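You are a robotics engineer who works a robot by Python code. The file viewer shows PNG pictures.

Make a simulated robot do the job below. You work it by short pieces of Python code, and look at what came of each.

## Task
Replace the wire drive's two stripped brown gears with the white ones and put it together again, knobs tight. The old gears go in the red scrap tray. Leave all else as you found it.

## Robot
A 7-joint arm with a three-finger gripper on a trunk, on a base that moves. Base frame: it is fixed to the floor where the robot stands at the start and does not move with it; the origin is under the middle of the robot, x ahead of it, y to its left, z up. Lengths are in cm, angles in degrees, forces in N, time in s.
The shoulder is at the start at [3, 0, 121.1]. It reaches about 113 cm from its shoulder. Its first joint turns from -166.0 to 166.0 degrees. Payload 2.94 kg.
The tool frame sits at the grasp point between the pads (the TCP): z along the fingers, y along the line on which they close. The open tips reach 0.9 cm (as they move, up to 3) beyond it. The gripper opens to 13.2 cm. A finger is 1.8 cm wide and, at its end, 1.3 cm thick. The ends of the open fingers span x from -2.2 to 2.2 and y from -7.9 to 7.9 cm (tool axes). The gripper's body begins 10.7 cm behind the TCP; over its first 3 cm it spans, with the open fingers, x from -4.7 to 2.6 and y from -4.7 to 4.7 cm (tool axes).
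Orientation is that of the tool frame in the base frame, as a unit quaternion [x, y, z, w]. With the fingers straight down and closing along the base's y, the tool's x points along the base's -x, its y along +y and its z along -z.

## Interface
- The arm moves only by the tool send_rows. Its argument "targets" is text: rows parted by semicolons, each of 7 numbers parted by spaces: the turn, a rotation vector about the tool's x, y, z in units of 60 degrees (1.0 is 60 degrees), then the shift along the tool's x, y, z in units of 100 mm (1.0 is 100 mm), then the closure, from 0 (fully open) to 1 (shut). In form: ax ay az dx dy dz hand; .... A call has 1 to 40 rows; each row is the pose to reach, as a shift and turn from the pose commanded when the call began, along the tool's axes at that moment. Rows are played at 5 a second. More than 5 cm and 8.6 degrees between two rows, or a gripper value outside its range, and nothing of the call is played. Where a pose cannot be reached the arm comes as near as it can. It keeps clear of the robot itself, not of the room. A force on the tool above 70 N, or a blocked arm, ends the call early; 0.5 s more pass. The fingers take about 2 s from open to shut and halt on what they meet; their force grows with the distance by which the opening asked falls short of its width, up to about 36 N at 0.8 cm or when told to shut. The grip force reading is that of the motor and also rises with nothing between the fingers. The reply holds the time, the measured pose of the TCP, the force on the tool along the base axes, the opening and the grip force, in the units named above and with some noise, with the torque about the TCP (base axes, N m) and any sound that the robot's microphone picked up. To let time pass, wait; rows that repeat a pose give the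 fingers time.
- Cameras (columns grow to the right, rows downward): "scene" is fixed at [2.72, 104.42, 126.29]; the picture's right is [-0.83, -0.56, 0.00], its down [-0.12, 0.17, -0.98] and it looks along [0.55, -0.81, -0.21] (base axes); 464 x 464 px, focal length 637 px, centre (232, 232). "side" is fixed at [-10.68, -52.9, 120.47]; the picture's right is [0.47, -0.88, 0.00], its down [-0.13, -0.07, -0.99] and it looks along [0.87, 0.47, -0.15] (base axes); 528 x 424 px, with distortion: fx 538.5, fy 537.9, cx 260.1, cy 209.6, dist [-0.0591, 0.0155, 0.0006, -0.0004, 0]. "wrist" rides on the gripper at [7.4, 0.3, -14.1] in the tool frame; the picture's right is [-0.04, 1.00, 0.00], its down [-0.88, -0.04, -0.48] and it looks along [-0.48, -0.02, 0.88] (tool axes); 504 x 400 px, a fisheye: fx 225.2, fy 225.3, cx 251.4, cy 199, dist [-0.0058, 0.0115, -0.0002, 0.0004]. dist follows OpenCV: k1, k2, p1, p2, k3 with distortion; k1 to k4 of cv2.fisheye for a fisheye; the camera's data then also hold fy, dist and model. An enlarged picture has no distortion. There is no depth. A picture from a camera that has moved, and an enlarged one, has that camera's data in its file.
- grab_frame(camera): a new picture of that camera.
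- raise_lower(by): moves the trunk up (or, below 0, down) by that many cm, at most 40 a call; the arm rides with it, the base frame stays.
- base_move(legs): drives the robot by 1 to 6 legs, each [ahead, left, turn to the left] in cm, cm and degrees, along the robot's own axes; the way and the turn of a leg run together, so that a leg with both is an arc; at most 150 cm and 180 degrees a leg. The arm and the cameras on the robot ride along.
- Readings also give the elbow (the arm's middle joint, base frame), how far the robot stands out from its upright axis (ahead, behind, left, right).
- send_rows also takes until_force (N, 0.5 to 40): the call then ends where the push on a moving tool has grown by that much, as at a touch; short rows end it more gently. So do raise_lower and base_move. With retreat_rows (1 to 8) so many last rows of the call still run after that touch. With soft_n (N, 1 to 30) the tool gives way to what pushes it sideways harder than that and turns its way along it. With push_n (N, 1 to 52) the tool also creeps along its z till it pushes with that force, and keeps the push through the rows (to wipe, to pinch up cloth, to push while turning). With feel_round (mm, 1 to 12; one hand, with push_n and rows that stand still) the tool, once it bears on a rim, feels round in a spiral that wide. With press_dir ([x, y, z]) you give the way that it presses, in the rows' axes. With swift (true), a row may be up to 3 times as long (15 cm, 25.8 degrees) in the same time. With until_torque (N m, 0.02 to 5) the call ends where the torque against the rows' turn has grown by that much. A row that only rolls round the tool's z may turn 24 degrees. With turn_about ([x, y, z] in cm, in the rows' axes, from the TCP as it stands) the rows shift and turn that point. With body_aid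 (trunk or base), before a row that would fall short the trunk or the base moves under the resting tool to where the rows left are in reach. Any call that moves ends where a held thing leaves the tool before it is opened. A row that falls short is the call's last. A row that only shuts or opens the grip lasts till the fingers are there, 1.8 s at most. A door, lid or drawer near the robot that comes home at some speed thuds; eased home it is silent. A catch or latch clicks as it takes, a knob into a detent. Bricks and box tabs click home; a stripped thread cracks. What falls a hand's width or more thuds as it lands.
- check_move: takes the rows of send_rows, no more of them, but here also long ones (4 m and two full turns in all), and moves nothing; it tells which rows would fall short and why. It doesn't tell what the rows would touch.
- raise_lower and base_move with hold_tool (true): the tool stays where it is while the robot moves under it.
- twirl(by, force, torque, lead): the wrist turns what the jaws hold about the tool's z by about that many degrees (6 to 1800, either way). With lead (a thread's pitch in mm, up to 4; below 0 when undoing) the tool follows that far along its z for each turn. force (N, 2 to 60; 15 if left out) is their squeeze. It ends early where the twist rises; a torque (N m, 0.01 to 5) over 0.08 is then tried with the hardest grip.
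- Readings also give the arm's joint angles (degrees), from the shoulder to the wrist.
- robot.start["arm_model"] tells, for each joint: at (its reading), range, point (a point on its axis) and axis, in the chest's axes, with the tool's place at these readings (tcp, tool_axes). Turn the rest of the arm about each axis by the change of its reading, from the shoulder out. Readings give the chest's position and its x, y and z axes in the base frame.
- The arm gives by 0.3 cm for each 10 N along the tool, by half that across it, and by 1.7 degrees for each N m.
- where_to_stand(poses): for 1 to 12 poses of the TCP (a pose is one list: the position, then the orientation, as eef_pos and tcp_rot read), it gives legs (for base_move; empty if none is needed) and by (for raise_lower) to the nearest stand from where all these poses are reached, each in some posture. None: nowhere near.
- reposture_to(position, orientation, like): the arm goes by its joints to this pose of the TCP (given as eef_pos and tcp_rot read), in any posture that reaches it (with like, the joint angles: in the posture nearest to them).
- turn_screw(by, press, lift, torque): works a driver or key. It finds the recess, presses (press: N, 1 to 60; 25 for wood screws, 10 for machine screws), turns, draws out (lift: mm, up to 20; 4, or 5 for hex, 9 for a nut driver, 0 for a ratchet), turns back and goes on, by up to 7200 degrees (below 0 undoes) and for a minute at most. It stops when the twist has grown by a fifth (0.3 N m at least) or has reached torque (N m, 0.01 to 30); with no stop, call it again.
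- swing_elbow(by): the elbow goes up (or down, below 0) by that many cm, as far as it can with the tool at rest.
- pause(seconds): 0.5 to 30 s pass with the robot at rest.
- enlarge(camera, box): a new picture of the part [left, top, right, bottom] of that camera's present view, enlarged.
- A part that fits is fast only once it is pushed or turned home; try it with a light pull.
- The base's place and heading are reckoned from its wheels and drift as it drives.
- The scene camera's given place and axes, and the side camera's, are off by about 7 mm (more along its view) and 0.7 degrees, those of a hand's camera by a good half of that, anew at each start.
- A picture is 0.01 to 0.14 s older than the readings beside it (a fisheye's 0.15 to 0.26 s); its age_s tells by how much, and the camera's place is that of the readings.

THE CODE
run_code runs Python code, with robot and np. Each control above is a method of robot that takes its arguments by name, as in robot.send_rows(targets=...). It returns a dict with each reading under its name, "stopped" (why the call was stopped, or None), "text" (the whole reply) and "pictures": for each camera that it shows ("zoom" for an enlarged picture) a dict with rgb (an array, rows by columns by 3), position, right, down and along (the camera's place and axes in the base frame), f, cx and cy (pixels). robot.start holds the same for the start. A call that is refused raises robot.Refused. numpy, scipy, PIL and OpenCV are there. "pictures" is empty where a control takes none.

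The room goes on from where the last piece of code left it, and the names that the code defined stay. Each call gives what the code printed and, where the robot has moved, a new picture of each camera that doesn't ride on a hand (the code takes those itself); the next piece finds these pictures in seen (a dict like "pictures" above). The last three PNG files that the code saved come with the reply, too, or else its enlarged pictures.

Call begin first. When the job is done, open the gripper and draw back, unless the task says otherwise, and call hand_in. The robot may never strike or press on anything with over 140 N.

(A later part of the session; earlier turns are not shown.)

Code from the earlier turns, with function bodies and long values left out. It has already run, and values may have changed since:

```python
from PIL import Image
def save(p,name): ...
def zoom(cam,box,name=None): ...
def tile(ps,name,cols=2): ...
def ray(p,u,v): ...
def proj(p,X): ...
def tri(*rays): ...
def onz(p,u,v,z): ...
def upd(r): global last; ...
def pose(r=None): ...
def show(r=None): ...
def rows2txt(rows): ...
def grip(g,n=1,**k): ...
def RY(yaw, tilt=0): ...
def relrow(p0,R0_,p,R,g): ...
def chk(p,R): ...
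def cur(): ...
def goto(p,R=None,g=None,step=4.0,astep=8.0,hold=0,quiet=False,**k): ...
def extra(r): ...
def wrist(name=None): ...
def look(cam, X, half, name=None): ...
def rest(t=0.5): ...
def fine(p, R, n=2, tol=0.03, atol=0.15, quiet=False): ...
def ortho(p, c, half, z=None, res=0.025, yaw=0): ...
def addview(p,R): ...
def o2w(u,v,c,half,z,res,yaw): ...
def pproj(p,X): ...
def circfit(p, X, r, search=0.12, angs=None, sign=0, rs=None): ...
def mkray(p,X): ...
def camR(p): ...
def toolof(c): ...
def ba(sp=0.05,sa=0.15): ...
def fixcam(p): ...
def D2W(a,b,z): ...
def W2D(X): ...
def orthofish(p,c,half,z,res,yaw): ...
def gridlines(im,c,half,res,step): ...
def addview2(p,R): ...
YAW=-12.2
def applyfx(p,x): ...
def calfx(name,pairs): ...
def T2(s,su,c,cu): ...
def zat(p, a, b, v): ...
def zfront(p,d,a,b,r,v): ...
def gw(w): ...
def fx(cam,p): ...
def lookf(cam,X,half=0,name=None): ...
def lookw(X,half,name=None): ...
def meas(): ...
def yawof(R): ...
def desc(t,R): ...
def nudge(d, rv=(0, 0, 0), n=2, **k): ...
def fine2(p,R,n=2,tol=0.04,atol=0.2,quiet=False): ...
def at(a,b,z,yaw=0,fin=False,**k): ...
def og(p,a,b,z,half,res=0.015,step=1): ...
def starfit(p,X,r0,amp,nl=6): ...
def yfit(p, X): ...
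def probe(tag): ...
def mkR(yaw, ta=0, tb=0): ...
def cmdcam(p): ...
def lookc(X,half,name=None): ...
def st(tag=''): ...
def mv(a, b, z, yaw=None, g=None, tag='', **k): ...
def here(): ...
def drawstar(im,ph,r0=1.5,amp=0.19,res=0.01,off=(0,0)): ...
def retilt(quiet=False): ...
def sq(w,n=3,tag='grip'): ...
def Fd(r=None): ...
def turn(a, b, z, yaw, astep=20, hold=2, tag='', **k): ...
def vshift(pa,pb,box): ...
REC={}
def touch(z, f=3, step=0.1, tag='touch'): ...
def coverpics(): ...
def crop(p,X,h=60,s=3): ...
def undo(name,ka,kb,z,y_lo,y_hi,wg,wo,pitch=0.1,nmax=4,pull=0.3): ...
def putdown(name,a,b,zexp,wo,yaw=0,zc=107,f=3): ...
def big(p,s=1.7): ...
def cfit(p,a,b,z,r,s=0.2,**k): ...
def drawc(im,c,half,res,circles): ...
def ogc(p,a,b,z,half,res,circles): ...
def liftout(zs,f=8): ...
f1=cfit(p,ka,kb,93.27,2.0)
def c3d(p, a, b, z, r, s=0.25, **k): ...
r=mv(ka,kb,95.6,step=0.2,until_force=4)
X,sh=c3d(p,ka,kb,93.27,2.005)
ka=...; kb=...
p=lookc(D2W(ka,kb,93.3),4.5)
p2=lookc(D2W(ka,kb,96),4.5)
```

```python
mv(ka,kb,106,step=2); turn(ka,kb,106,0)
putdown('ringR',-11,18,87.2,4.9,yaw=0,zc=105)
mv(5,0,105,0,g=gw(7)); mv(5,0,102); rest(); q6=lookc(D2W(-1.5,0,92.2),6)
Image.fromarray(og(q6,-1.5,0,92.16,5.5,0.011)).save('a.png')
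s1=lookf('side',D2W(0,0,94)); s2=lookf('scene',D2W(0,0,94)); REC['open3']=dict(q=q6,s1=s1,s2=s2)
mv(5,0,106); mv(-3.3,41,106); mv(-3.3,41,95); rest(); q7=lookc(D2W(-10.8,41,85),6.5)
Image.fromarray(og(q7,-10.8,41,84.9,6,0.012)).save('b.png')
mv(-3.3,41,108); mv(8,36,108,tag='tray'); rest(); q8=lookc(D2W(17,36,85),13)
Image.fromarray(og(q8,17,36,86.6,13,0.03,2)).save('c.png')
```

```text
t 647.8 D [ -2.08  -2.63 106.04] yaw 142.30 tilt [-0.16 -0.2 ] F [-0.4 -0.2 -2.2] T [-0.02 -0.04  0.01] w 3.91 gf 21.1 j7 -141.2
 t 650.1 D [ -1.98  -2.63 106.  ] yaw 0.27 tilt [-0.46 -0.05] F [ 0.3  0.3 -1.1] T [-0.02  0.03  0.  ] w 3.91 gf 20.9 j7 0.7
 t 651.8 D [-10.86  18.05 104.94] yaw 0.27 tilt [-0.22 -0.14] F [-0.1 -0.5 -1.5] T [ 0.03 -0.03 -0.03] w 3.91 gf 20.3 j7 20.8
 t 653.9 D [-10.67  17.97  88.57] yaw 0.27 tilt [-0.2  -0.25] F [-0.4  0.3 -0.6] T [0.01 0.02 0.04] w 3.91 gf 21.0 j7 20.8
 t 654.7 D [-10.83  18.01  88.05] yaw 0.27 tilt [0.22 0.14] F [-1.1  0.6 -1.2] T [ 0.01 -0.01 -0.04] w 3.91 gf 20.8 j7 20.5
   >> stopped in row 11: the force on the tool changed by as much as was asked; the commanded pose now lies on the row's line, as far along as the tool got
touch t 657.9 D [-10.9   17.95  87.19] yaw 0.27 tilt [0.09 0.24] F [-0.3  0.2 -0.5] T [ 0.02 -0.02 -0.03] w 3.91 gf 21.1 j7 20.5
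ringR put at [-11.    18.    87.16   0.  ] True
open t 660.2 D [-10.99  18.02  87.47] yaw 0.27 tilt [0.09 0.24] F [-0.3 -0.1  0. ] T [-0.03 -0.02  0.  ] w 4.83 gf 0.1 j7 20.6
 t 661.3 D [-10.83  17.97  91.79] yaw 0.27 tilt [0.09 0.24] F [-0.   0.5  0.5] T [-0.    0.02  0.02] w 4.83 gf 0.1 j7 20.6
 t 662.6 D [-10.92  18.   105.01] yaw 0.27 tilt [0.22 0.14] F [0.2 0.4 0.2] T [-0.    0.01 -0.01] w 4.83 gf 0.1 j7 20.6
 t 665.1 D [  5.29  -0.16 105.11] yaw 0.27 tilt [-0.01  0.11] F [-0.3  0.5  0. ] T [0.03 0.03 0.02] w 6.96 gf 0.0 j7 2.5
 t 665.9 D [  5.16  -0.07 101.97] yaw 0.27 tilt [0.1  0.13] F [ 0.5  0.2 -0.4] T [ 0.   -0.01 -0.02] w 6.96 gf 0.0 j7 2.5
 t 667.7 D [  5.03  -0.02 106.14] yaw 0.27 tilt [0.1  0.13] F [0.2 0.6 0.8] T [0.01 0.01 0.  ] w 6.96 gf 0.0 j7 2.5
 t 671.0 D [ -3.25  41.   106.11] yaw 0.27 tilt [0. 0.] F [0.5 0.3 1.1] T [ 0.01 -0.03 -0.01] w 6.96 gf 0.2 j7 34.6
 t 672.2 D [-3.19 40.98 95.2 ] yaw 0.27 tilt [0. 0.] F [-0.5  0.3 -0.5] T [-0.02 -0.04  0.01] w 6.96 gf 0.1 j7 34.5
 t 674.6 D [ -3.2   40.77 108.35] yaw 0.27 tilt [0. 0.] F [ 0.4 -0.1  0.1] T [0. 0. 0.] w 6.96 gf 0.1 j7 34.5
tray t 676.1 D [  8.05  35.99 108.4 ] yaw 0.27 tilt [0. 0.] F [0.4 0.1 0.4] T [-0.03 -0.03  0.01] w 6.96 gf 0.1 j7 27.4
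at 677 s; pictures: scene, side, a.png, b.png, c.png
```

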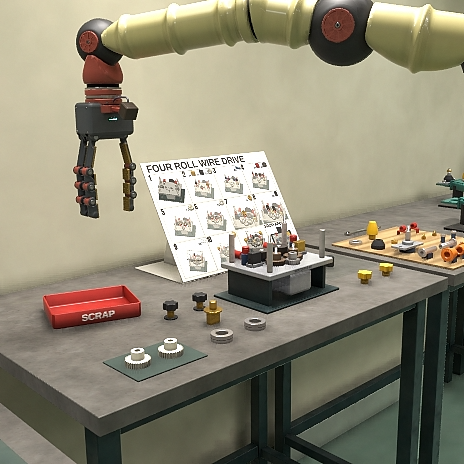

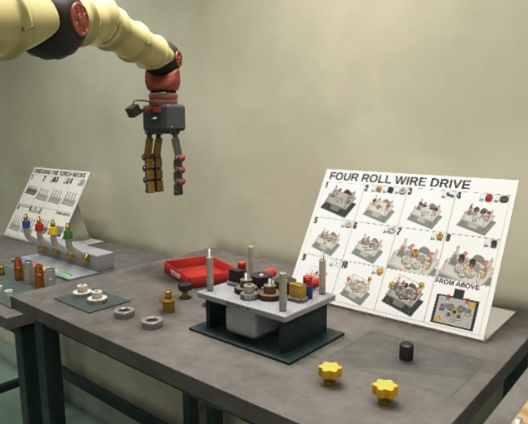

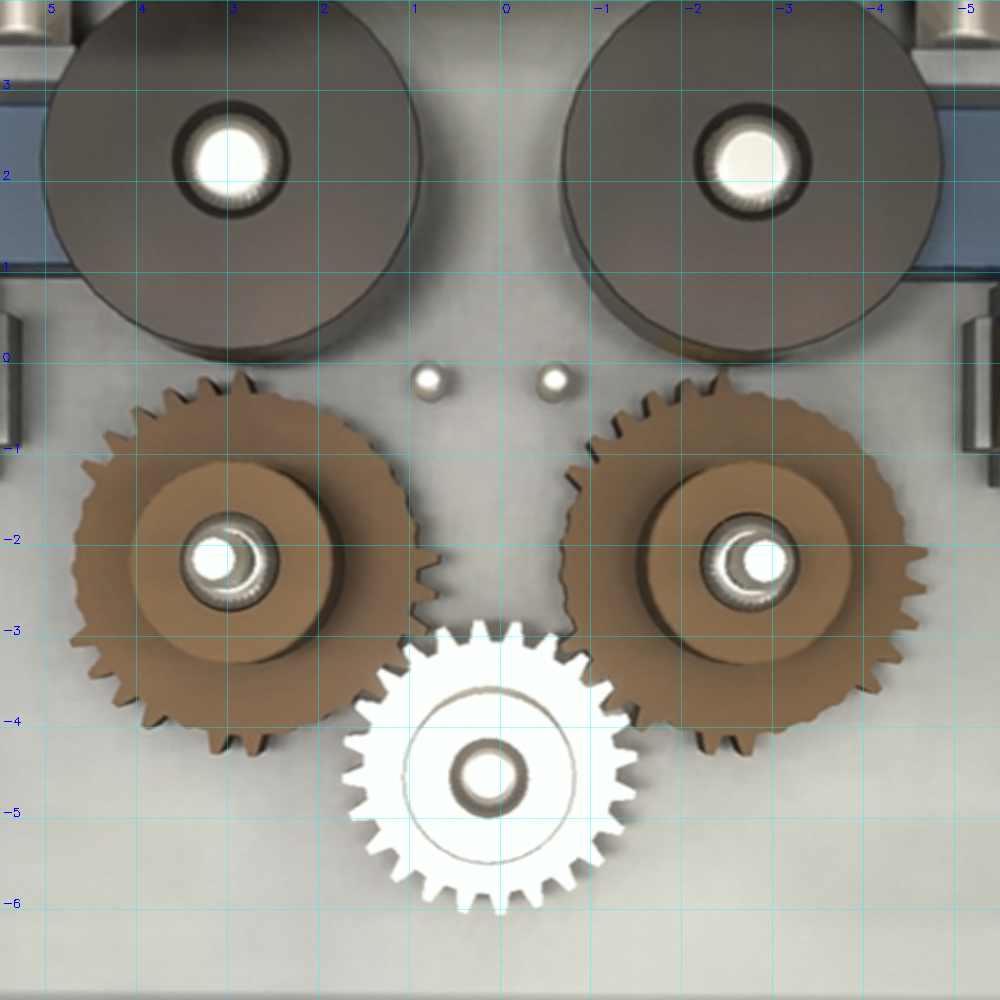

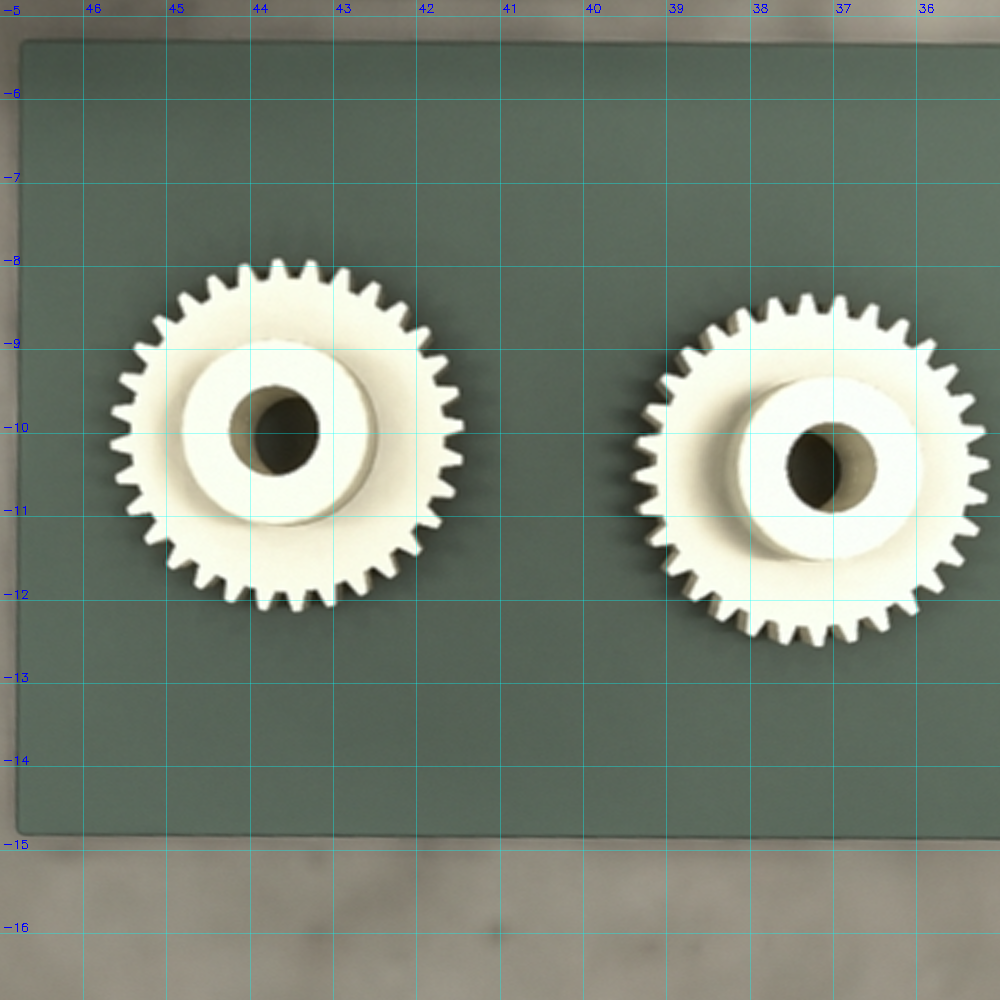

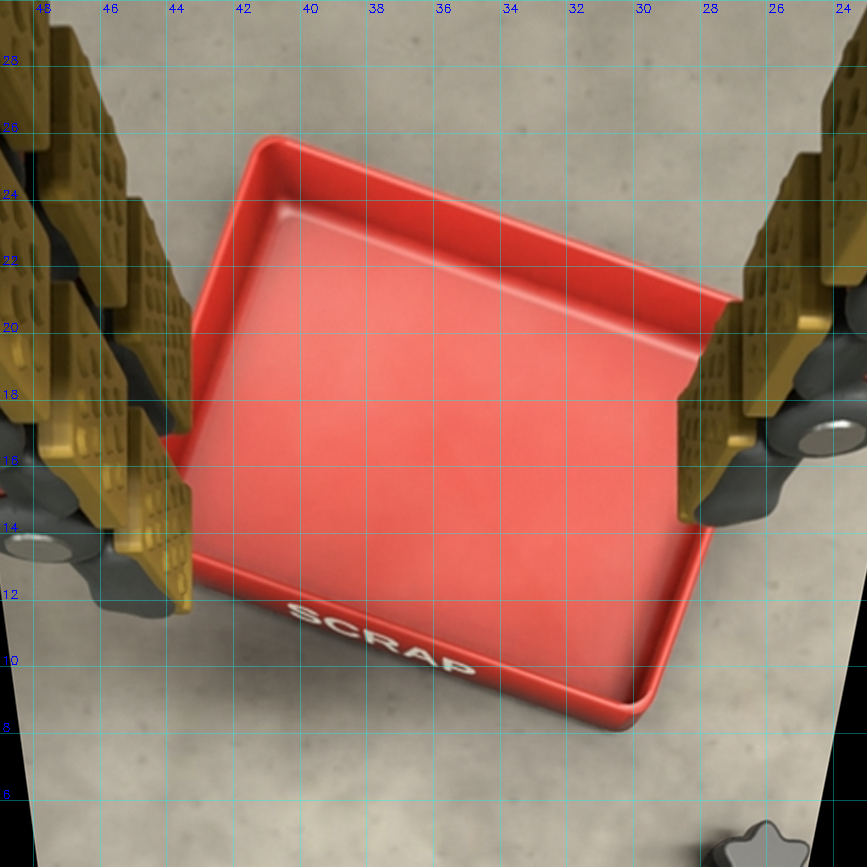

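```python
print('hubs',[cfit(q6,-2.15,b,93.4,1.05) for b in (2.8,-2.65)],[cfit(q6,-2.15,b,93.4,0.52) for b in (2.8,-2.65)],[cfit(q6,-2.15,b,94.5,0.21) for b in (2.8,-2.65)])
ka,kb=-2.1,2.8
mv(ka,kb,108,37.6,g=gw(3.0)); mv(ka,kb,100); retilt(); mv(ka,kb,98.6,37.6); mv(ka,kb,97.3,step=0.3,until_force=4); rest()
p=lookc(D2W(ka,kb,93.3),3.5); print(desc(*p['tool'])); f1=cfit(p,ka,kb,93.4,0.52); f2=cfit(p,ka,kb,93.4,1.05,angs=np.arange(-60,135,5)+YAW); print(f1,f2)
tile([ogc(p,ka,kb,93.4,3,0.01,[(*f1[0][:2],f1[1]),(*f2[0][:2],f2[1])]),lookf('side',D2W(ka,kb,94)),lookf('scene',D2W(ka,kb,94))],'a.png',3)
```

```text
hubs [(array([-2.2,  2.8, 93.4]), np.float64(1.049), np.float64(1.0)), (array([-2.21, -2.6 , 93.4 ]), np.float64(1.053), np.float64(1.0))] [(array([-2.27,  2.92, 93.4 ]), np.float64(0.46), np.float64(0.96)), (array([-2.16, -2.58, 93.4 ]), np.float64(0.485), np.float64(0.97))] [(array([-2.18,  2.84, 94.5 ]), np.float64(0.205), np.float64(1.0)), (array([-2.21, -2.63, 94.5 ]), np.float64(0.204), np.float64(1.0))]
 t 679.9 D [ -1.9    2.78 108.13] yaw 37.74 tilt [0.26 0.25] F [-0.5 -0.1  0.2] T [-0.01  0.03  0.01] w 2.97 gf 0.1 j7 -32.4
 t 681.4 D [ -1.78   2.67 100.  ] yaw 37.74 tilt [0.21 0.35] F [-0.  -0.4  0.3] T [-0.01  0.02  0.02] w 2.97 gf 0.0 j7 -32.4
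meas D [ -1.87   2.7  100.01] yaw 37.68 tilt [0.12 0.26]
 t 682.7 D [-1.91  2.73 98.57] yaw 37.63 tilt [-0.21 -0.1 ] F [-0.2 -0.6 -0.5] T [-0.04 -0.01 -0.01] w 2.97 gf 0.0 j7 -32.0
 t 684.2 D [-1.98  2.6  97.39] yaw 37.63 tilt [-0.21 -0.1 ] F [-0.4  1.1  0.9] T [ 0.03 -0.    0.  ] w 2.97 gf 0.1 j7 -31.9
D [-2.16  2.61 97.37] yaw 37.66 tilt [-0.19 -0.25]
(array([-2.01,  2.85, 93.4 ]), np.float64(0.492), np.float64(1.0)) (array([-2.01,  2.85, 93.4 ]), np.float64(1.059), np.float64(0.97))
at 685 s; pictures: scene, side, a.png
```

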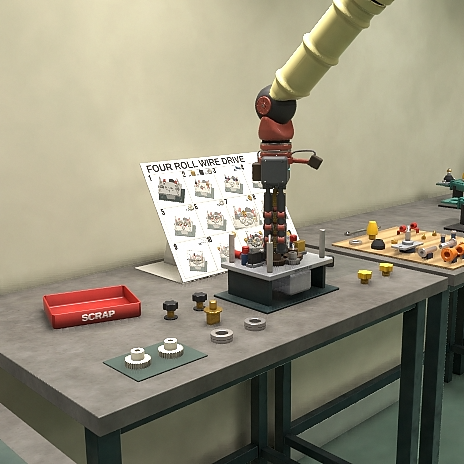

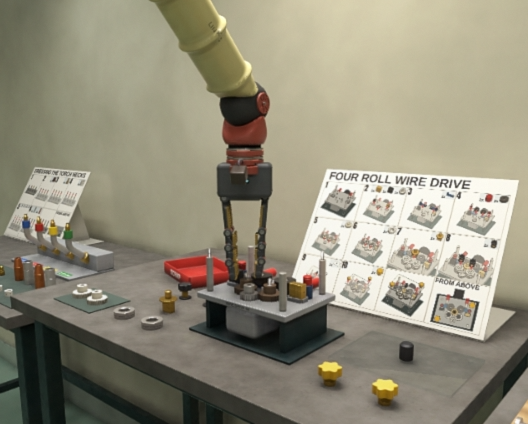

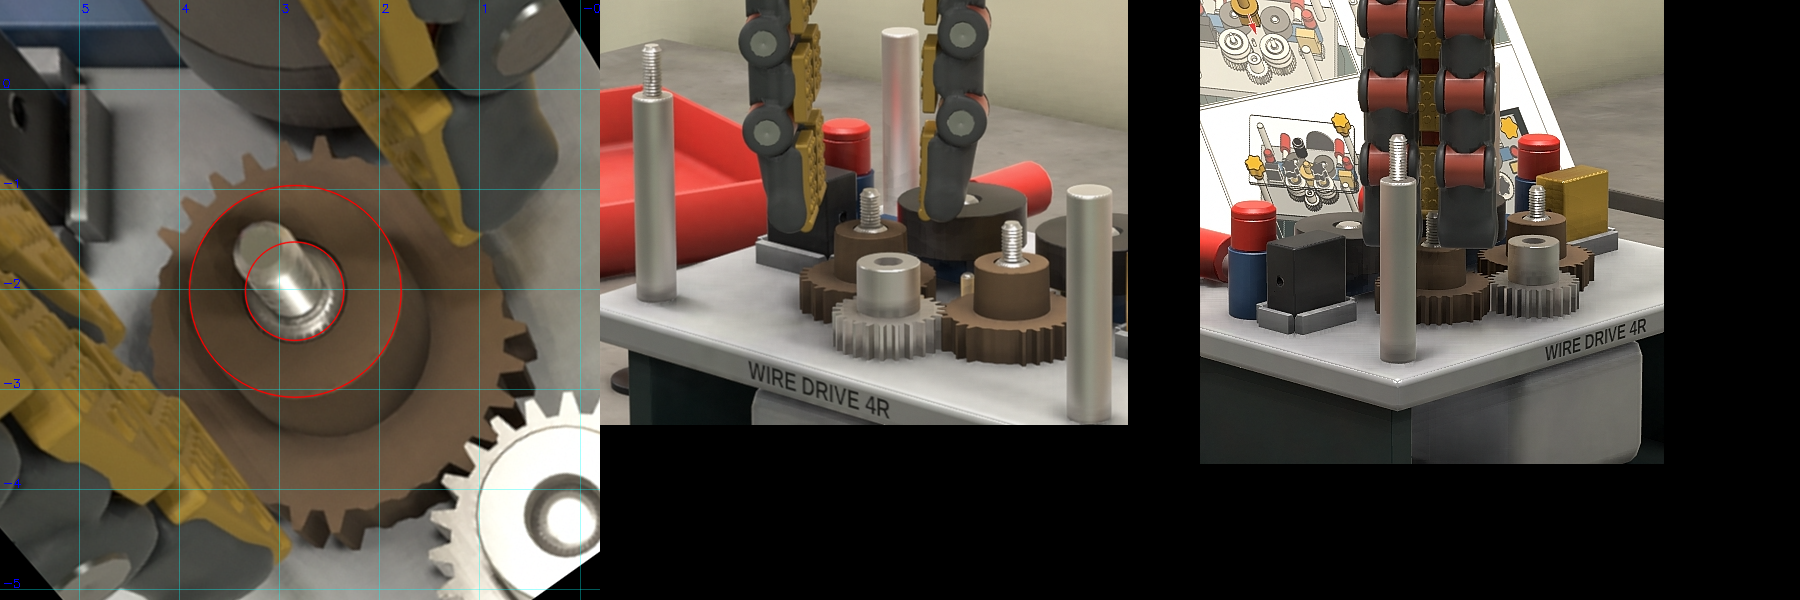

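```python
ka,kb=-2.03,2.81
r=mv(ka,kb,95.7,step=0.2,until_force=4); assert not r['stopped']
sq(1.45)
p=lookc(D2W(ka,kb,93.3),3.5); print(desc(*p['tool']),cfit(p,ka,kb,93.45,0.5)); REC['gearL']=dict(take=here(),img=p)
ok=liftout((95.95,96.4,97.0)); a1=lookf('side',D2W(ka,kb,94))
if ok: ok=liftout((97.8,98.6,99.5))
p2=lookc(D2W(ka,kb,96),3.5)
tile([p,p2,a1,lookf('side',D2W(ka,kb,94))],'a.png',2)
```

```text
t 686.9 D [-1.91  2.76 95.71] yaw 37.63 tilt [-0.21 -0.1 ] F [-0.2  0.4  0. ] T [-0.02  0.01  0.01] w 2.97 gf 0.1 j7 -31.8
grip t 689.3 D [-1.88  2.71 95.73] yaw 37.63 tilt [-0.1  -0.05] F [ 1.2 -1.1  2.2] T [-0.02  0.04  0.  ] w 2.07 gf 22.9 j7 -31.9
D [-1.95  2.71 95.75] yaw 37.51 tilt [-0.02 -0.18] (array([-2.03,  2.93, 93.45]), np.float64(0.491), np.float64(0.99))
 t 690.3 D [-1.85  2.75 95.93] yaw 37.63 tilt [-0.1  -0.05] F [ 2.  -0.3 -0.6] T [ 0.   -0.02  0.01] w 2.07 gf 23.0 j7 -32.0
 t 691.5 D [-1.88  2.75 96.42] yaw 37.63 tilt [0. 0.] F [ 1.9 -0.5 -1. ] T [-0.02 -0.06 -0.01] w 2.07 gf 23.4 j7 -32.0
 t 692.7 D [-1.77  2.81 97.07] yaw 37.63 tilt [-0.1  -0.05] F [ 1.1 -1.2 -0. ] T [-0.03 -0.03 -0.01] w 2.07 gf 22.9 j7 -31.9
 t 694.1 D [-1.95  2.74 97.84] yaw 37.63 tilt [-0.1  -0.05] F [ 0.   0.3 -0.6] T [ 0.01  0.   -0.01] w 2.07 gf 23.5 j7 -32.0
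 t 695.7 D [-1.85  2.71 98.64] yaw 37.63 tilt [-0.1  -0.05] F [ 0.2 -0.3 -0.4] T [-0.02  0.02  0.  ] w 2.07 gf 23.5 j7 -32.1
 t 697.2 D [-1.89  2.77 99.38] yaw 37.63 tilt [-0.1  -0.05] F [0.1 0.2 0.2] T [ 0.   -0.01 -0.02] w 2.07 gf 22.7 j7 -32.1
at 697 s; pictures: scene, side, a.png
```

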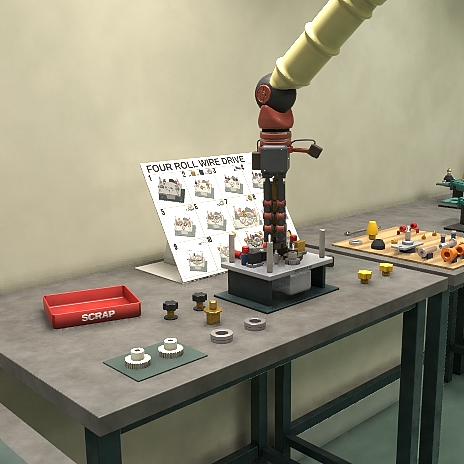

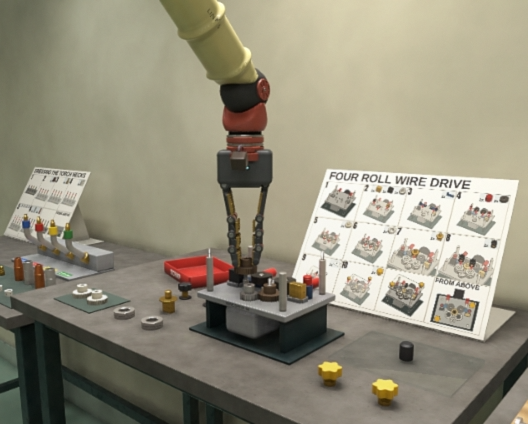

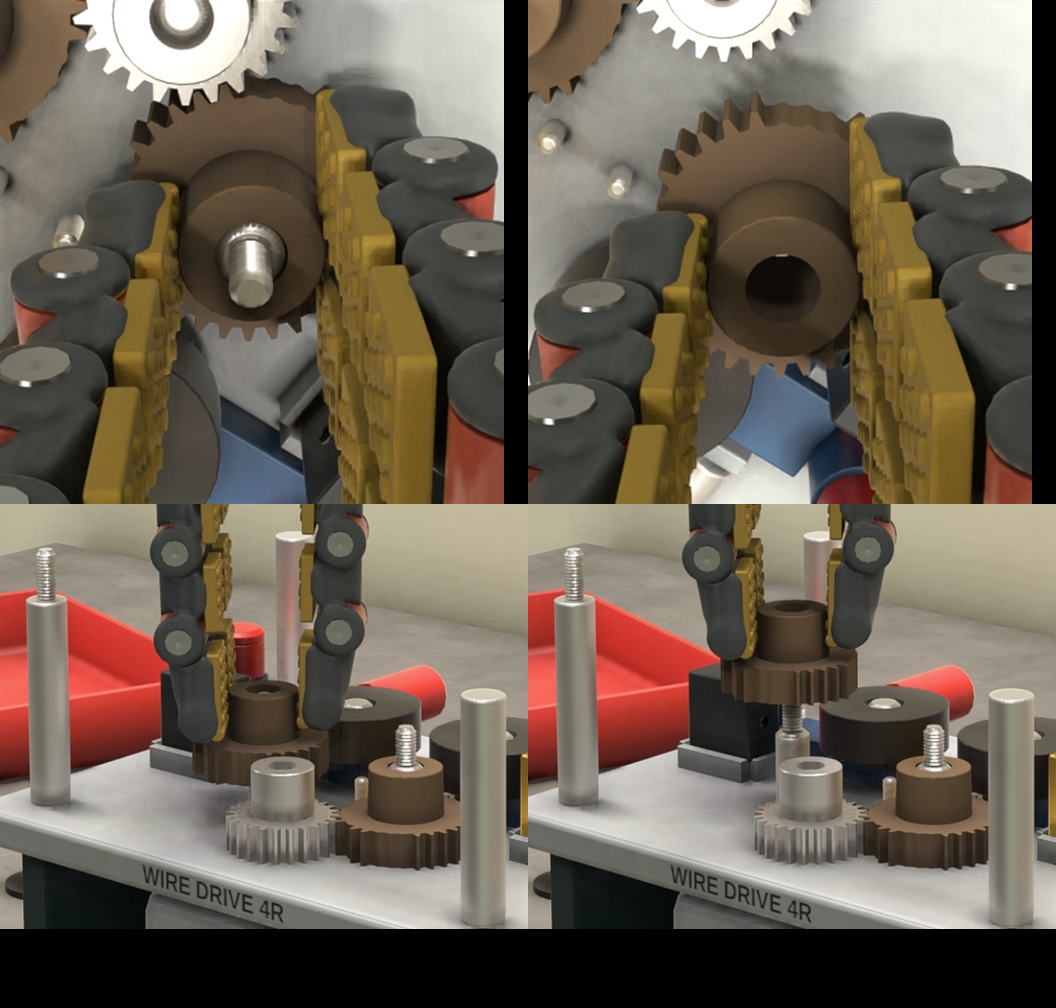

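```python
mv(ka,kb,106,step=2)
RT=RY(14,22)
chk(D2W(16.5,38.5,88.2),RT); chk(D2W(16.5,38.5,96),RT); chk(D2W(14.5,33,88.2),RT)
mv(5,30,104,26)
goto(D2W(16.5,38.5,96),RT); goto(D2W(16.5,38.5,91),RT,step=1.5,until_force=5); rest()
tile([lookf('side',D2W(16,36,88),10),lookf('scene',D2W(16,36,88),10),lookc(D2W(16.5,38.5,85),8)],'a.png',3)
```

```text
t 698.5 D [ -1.83   2.6  105.99] yaw 37.63 tilt [-0.1  -0.05] F [ 0.7  0.1 -1.1] T [0.02 0.   0.02] w 2.07 gf 23.1 j7 -32.1
[94.01 23.67 88.2 ] every row is in reach
[94.01 23.67 96.  ] every row is in reach
[90.89 18.72 88.2 ] every row is in reach
 t 700.6 D [  5.17  29.75 104.13] yaw 26.21 tilt [0.11 0.04] F [-0.2  0.3  0.5] T [ 0.02 -0.01  0.03] w 2.07 gf 22.7 j7 -1.3
t 702.3 pos [94.28 23.57 96.  ] z [0.365, 0.091, -0.927] yaw 14.2 F [0.1, -0.1, 0.8] T [0.0, -0.03, 0.0] w 2.07 gf 22.8 stop None
t 705.3 pos [94.   23.51 90.98] z [0.361, 0.089, -0.928] yaw 14.2 F [-0.7, 0.3, -0.4] T [0.01, 0.0, -0.04] w 2.07 gf 22.6 stop None
at 706 s; pictures: scene, side, a.png
```

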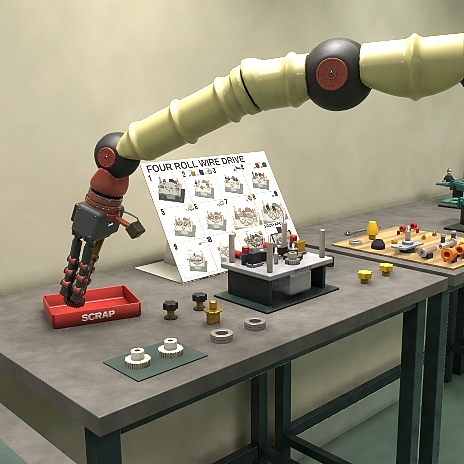

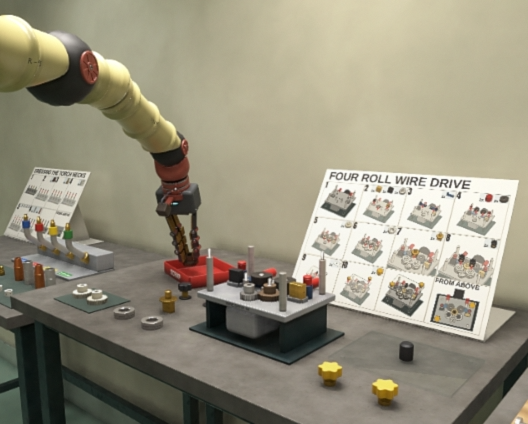

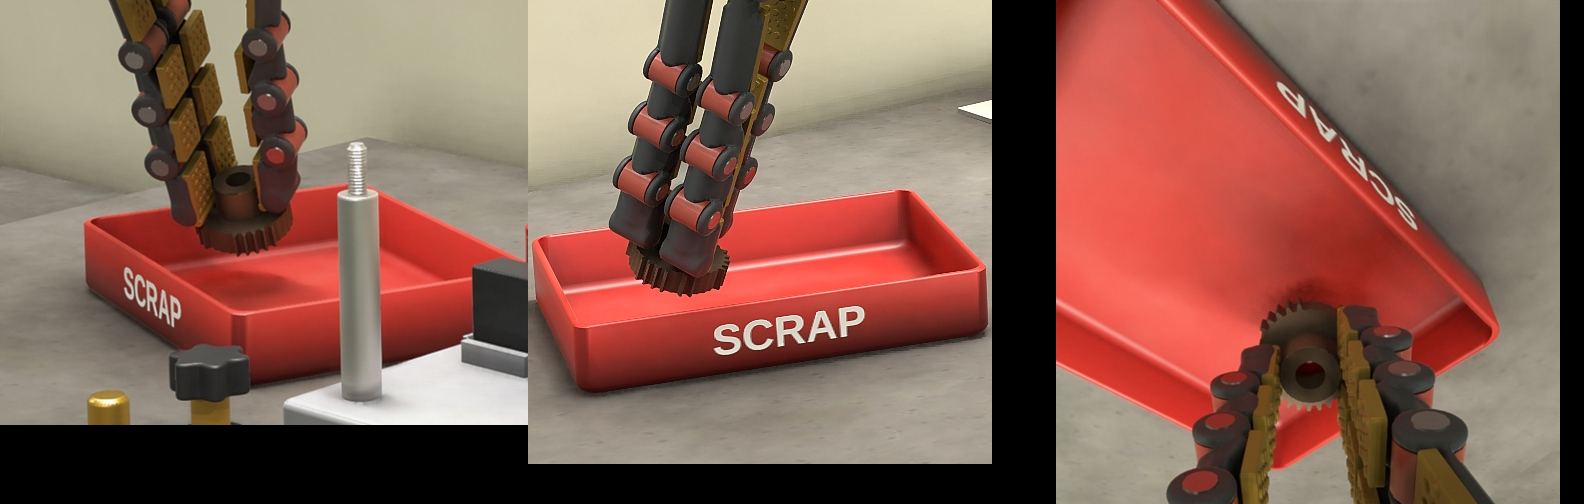

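```python
touch(88.2,f=2.5)
sq(3.0,1,'open'); a,b,z,y=here()
goto(D2W(a-1,b-0.5,z+3.5),RT,step=1.0); goto(D2W(a-3,b-2,100),RT); rest()
t1=lookc(D2W(17.5,38,85),8)
mv(3,20,107,26)
ka,kb=-2.12,-2.62
mv(ka,kb,107,90); mv(ka,kb,103,142.4); mv(ka,kb,100); retilt(); mv(ka,kb,98.6,142.4); mv(ka,kb,97.3,step=0.3,until_force=4); rest()
p=lookc(D2W(ka,kb,93.3),3.5); print(desc(*p['tool'])); f1=cfit(p,ka,kb,93.45,0.5); f2=cfit(p,ka,kb,93.45,1.05,angs=np.arange(45,240,5)+YAW); print(f1,f2)
tile([ogc(p,ka,kb,93.45,3,0.012,[(*f1[0][:2],f1[1]),(*f2[0][:2],f2[1])]),lookf('scene',D2W(ka,kb,94)),t1],'a.png',3)
```

```text
>> stopped in row 22: the force on the tool changed by as much as was asked; the commanded pose now lies on the row's line, as far along as the tool got
touch t 711.3 D [16.6  38.45 89.1 ] yaw 26.36 tilt [19.12  9.43] F [-0.2  0.7  1.4] T [0.05 0.01 0.01] w 2.07 gf 23.1 j7 0.5
open t 712.7 D [16.52 38.51 88.98] yaw 26.43 tilt [19.03  9.3 ] F [-0.2 -0.   0. ] T [-0.    0.01  0.02] w 2.98 gf 0.2 j7 0.5
t 714.0 pos [92.96 23.27 92.49] z [0.359, 0.088, -0.929] yaw 14.2 F [-0.6, 0.1, 0.4] T [0.01, 0.02, 0.03] w 2.98 gf 0.1 stop None
t 715.6 pos [ 90.58  22.32 100.08] z [0.359, 0.088, -0.929] yaw 14.2 F [-0.1, -0.7, -0.4] T [0.0, 0.0, 0.0] w 2.98 gf 0.1 stop None
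 t 717.8 D [  2.86  20.03 107.24] yaw 26.22 tilt [0.43 0.15] F [ 1.  -0.2  0.5] T [ 0.02 -0.03  0.  ] w 2.98 gf 0.0 j7 -7.5
 t 720.6 D [ -1.98  -2.9  106.99] yaw 90.18 tilt [-0.16 -0.02] F [ 0.6 -0.4  0.6] T [-0.02 -0.01 -0.01] w 2.98 gf 0.0 j7 -89.3
 t 722.5 D [ -1.97  -2.71 102.93] yaw 142.30 tilt [ 0.11 -0.03] F [-0.3 -0.6  0.3] T [-0.02  0.03  0.01] w 2.98 gf 0.0 j7 -141.6
 t 723.2 D [-1.9  -2.69 99.9 ] yaw 142.40 tilt [-0.11  0.03] F [ 0.9 -0.   1.4] T [-0.   -0.03  0.01] w 2.98 gf 0.1 j7 -141.7
meas D [-2.01 -2.89 99.95] yaw 142.39 tilt [-0.03  0.11]
 t 723.8 D [-2.02 -2.87 98.36] yaw 142.40 tilt [-0.11  0.03] F [ 0.9 -0.4 -0.2] T [-0.    0.01  0.  ] w 2.98 gf 0.0 j7 -141.7
 t 725.1 D [-2.05 -2.78 97.29] yaw 142.40 tilt [0.03 0.11] F [0.1 0.1 0.5] T [ 0.03 -0.03  0.03] w 2.98 gf 0.0 j7 -141.7
D [-2.23 -2.8  97.46] yaw 142.35 tilt [-0.07  0.1 ]
(array([-2.22, -2.4 , 93.45]), np.float64(0.473), np.float64(0.94)) (array([-2.02, -2.57, 93.45]), np.float64(1.065), np.float64(1.0))
at 726 s; pictures: scene, side, a.png
```

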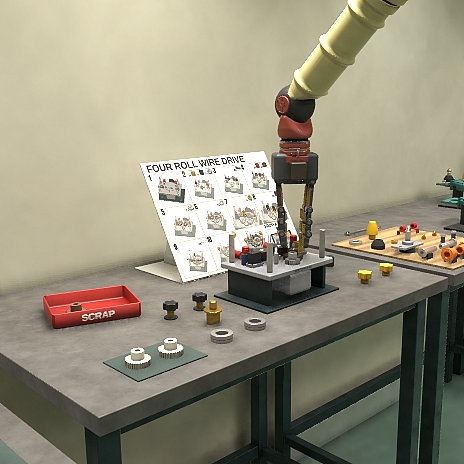

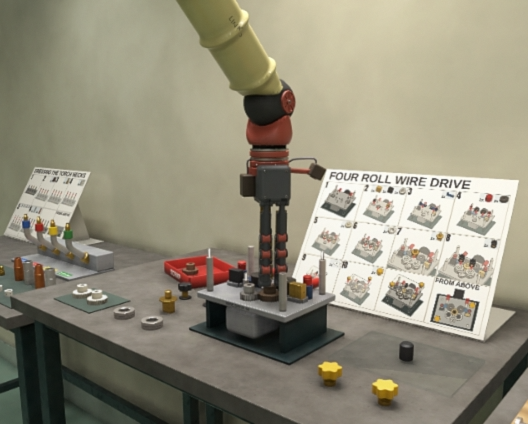

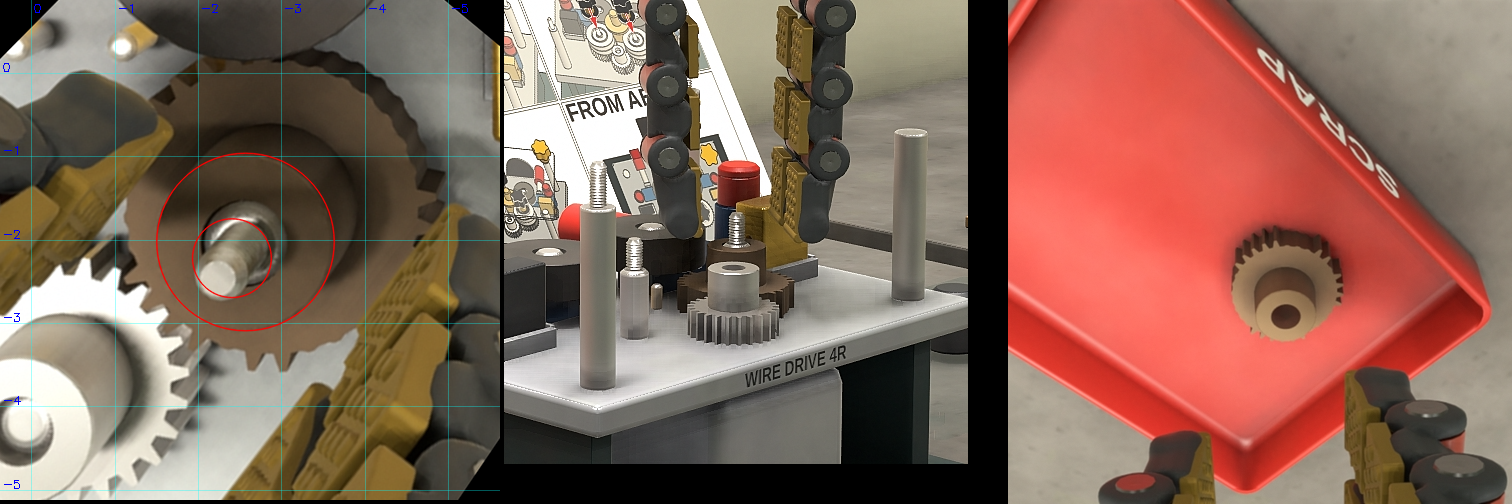

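```python
ka,kb=-2.03,-2.56
r=mv(ka,kb,95.7,step=0.2,until_force=4); assert not r['stopped']
sq(1.45)
p=lookc(D2W(ka,kb,93.3),3.5); print(desc(*p['tool']),cfit(p,ka,kb,93.45,1.05,angs=np.arange(100,190,3)+YAW)); REC['gearR']=dict(take=here(),img=p)
ok=liftout((95.95,96.4,97.0,97.8,98.6,99.5)); assert ok
p2=lookc(D2W(ka,kb,97.1),3.5); a1=lookf('scene',D2W(ka,kb,94))
mv(ka,kb,107,step=2); turn(ka,kb,107,26)
mv(5,28,104,26)
goto(D2W(14,32.5,96),RT); goto(D2W(14,32.5,90.6),RT,step=1.0,until_force=4); rest()
tile([p,p2,a1,lookf('scene',D2W(16,36,88),10),lookc(D2W(15.5,34,85),8)],'a.png',3)
```

```text
t 727.8 D [-1.92 -2.56 95.77] yaw 142.40 tilt [-0.11  0.03] F [-0.4  1.  -1.4] T [-0.03  0.   -0.03] w 2.98 gf 0.1 j7 -141.7
grip t 730.0 D [-1.95 -2.52 95.77] yaw 142.40 tilt [-0.14 -0.09] F [-1.4  2.  -0.2] T [0.08 0.03 0.  ] w 2.07 gf 21.0 j7 -141.5
D [-2.15 -2.66 95.7 ] yaw 142.36 tilt [ 0.02 -0.09] (array([-2.05, -2.58, 93.45]), np.float64(1.045), np.float64(1.0))
 t 731.0 D [-1.96 -2.73 95.87] yaw 142.40 tilt [-0.14 -0.09] F [-2.3  2.  -0.8] T [0.08 0.07 0.03] w 2.07 gf 21.3 j7 -141.4
 t 732.2 D [-2.01 -2.71 96.45] yaw 142.40 tilt [-0.14 -0.09] F [-2.4  1.7 -1. ] T [ 0.06  0.02 -0.01] w 2.07 gf 21.1 j7 -141.4
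 t 733.4 D [-1.94 -2.71 96.91] yaw 142.40 tilt [-0.14 -0.09] F [-1.8  2.1 -0.9] T [ 0.05  0.06 -0.02] w 2.07 gf 20.8 j7 -141.4
 t 734.8 D [-1.89 -2.67 97.71] yaw 142.40 tilt [-0.03 -0.11] F [ 0.  -0.3 -0.2] T [0.02 0.01 0.03] w 2.07 gf 20.6 j7 -141.3
 t 736.2 D [-2.1  -2.65 98.71] yaw 142.40 tilt [-0.03 -0.11] F [ 0.1 -0.2 -0.1] T [ 0.   -0.02  0.  ] w 2.07 gf 21.0 j7 -141.3
 t 737.8 D [-1.94 -2.69 99.49] yaw 142.40 tilt [-0.03 -0.11] F [ 0.3  0.1 -0. ] T [-0.05 -0.02  0.  ] w 2.07 gf 20.6 j7 -141.3
 t 739.2 D [ -1.87  -2.68 106.97] yaw 142.40 tilt [-0.05 -0.22] F [ 0.3 -1.4 -0.4] T [0.02 0.01 0.01] w 2.07 gf 21.1 j7 -141.3
 t 740.9 D [ -2.03  -2.61 107.04] yaw 26.09 tilt [0.11 0.04] F [ 0.2  0.  -0. ] T [-0.03 -0.03 -0.01] w 2.07 gf 20.7 j7 -25.1
 t 743.7 D [  5.26  27.98 103.79] yaw 26.09 tilt [0. 0.] F [-0.8  0.2  1. ] T [-0.02  0.03  0.02] w 2.07 gf 20.3 j7 -2.5
t 745.1 pos [90.41 18.2  95.78] z [0.361, 0.087, -0.928] yaw 14.3 F [0.0, 0.5, 0.2] T [-0.04, 0.02, -0.01] w 2.07 gf 20.8 stop None
t 748.5 pos [90.25 18.27 90.39] z [0.363, 0.089, -0.928] yaw 14.2 F [0.7, 0.9, 0.0] T [0.02, -0.02, -0.01] w 2.07 gf 20.2 stop None
at 749 s; pictures: scene, side, a.png
```

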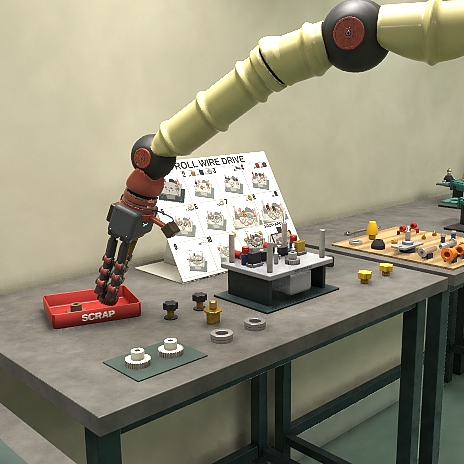

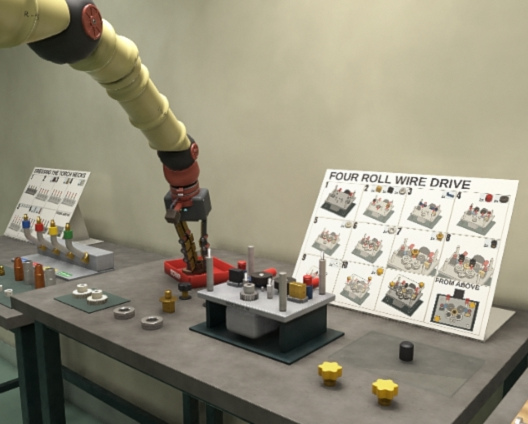

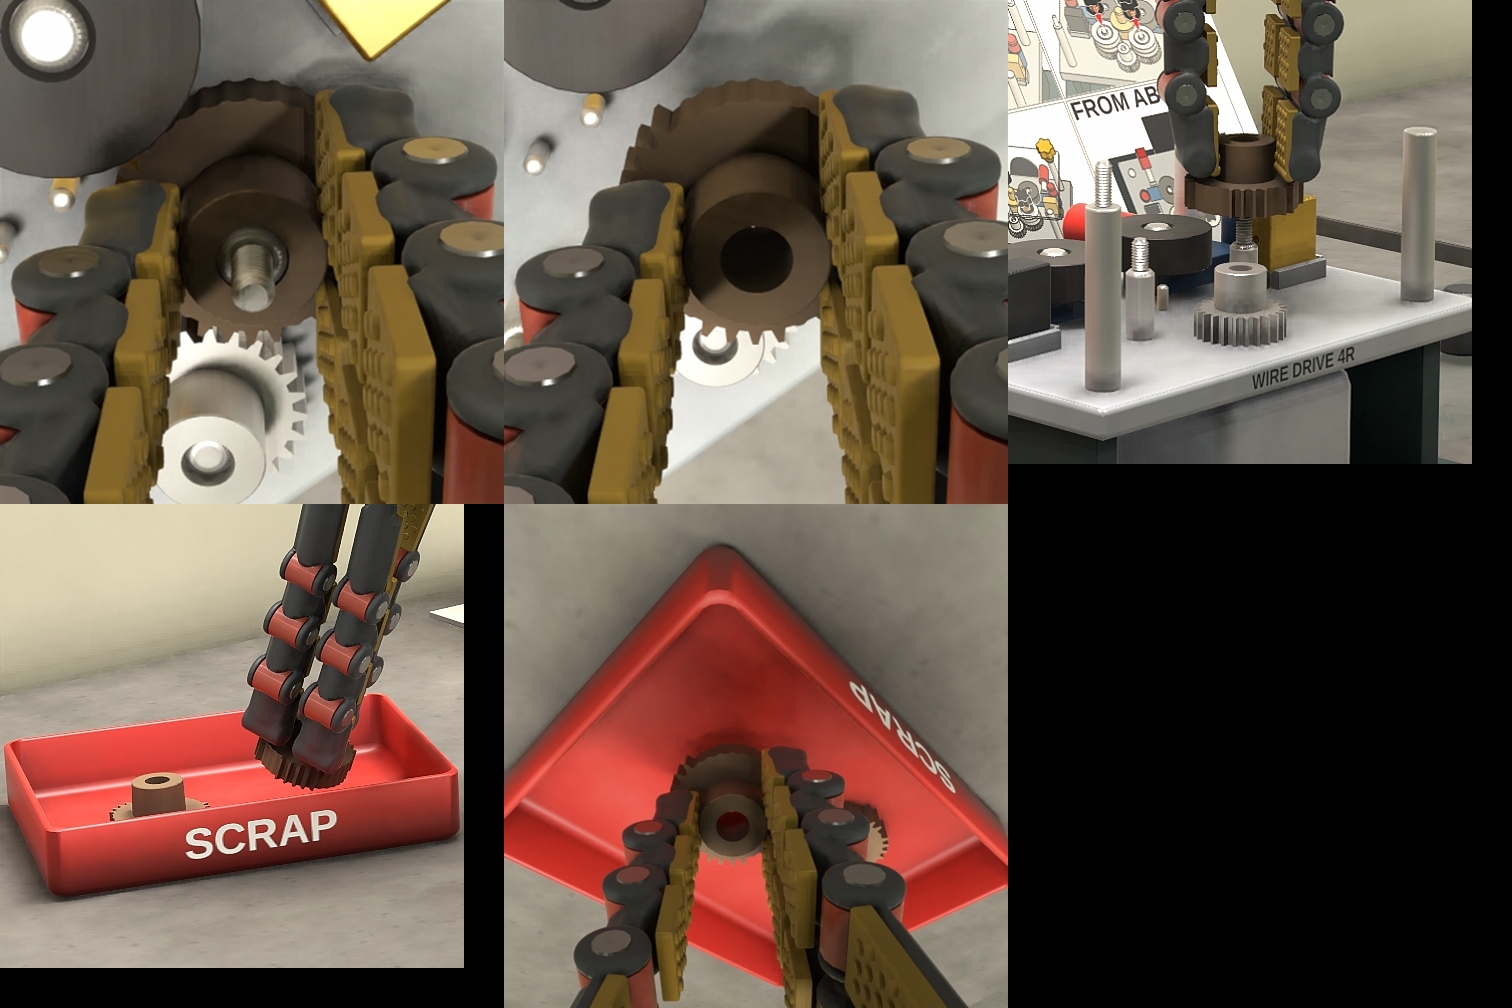

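```python
touch(88.4,f=2.5)
sq(3.0,1,'open'); a,b,z,y=here()
goto(D2W(a-1,b-0.5,z+3.5),RT,step=1.0); goto(D2W(a-3,b-1,100),RT); rest()
t1=lookc(D2W(17,36,85),9)
mv(3,20,107,26); mv(3.3,0,107,0,g=gw(7)); mv(3.3,0,102); retilt(); mv(3.3,0,101.5,0); rest(); q9=lookc(D2W(-2.5,0,92.2),5)
Image.fromarray(og(q9,-2.5,0,92.16,5,0.01)).save('a.png')
s1=lookf('side',D2W(0,0,94)); s2=lookf('scene',D2W(0,0,94)); REC['open4']=dict(q=q9,s1=s1,s2=s2)
tile([big(s1),big(s2)],'b.png'); save(t1,'c.png')
```

```text
>> stopped in row 19: the force on the tool changed by as much as was asked; the commanded pose now lies on the row's line, as far along as the tool got
touch t 753.8 D [14.01 32.42 88.92] yaw 26.44 tilt [19.24  9.38] F [0.3 0.6 0.9] T [ 0.02 -0.04 -0.03] w 2.07 gf 20.8 j7 -4.1
open t 755.2 D [14.16 32.35 88.9 ] yaw 26.56 tilt [19.13  9.36] F [-0.3 -0.1  0. ] T [ 0.    0.   -0.02] w 2.97 gf 0.0 j7 -4.0
t 756.5 pos [89.25 17.95 92.45] z [0.361, 0.089, -0.928] yaw 14.4 F [-0.1, -0.6, 0.1] T [0.04, -0.05, -0.03] w 2.97 gf 0.0 stop None
t 758.0 pos [ 87.03  17.94 100.33] z [0.361, 0.089, -0.928] yaw 14.4 F [0.7, -0.4, -0.3] T [0.0, 0.02, -0.04] w 2.97 gf 0.1 stop None
 t 760.5 D [  3.22  19.9  107.23] yaw 26.34 tilt [-0.07 -0.15] F [ 0.8  0.8 -0.7] T [-0.05 -0.    0.01] w 2.97 gf 0.1 j7 -7.7
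 t 762.8 D [  3.52  -0.14 107.08] yaw -0.09 tilt [-0.09 -0.24] F [-0.7 -0.1  0.9] T [ 0.01 -0.02 -0.03] w 6.97 gf 0.3 j7 3.2
 t 763.7 D [  3.37  -0.08 102.1 ] yaw -0.09 tilt [-0.2  -0.25] F [ 0.  -0.1  0.1] T [-0.01 -0.    0.02] w 6.97 gf 0.1 j7 3.2
meas D [  3.27  -0.05 102.17] yaw -0.07 tilt [-0.24 -0.24]
 t 764.3 D [  3.43  -0.11 101.7 ] yaw -0.20 tilt [0.2  0.25] F [-0.1 -0.5  0.2] T [ 0.02  0.01 -0.02] w 6.97 gf 0.1 j7 2.7
at 765 s; pictures: scene, side, a.png, b.png, c.png
```

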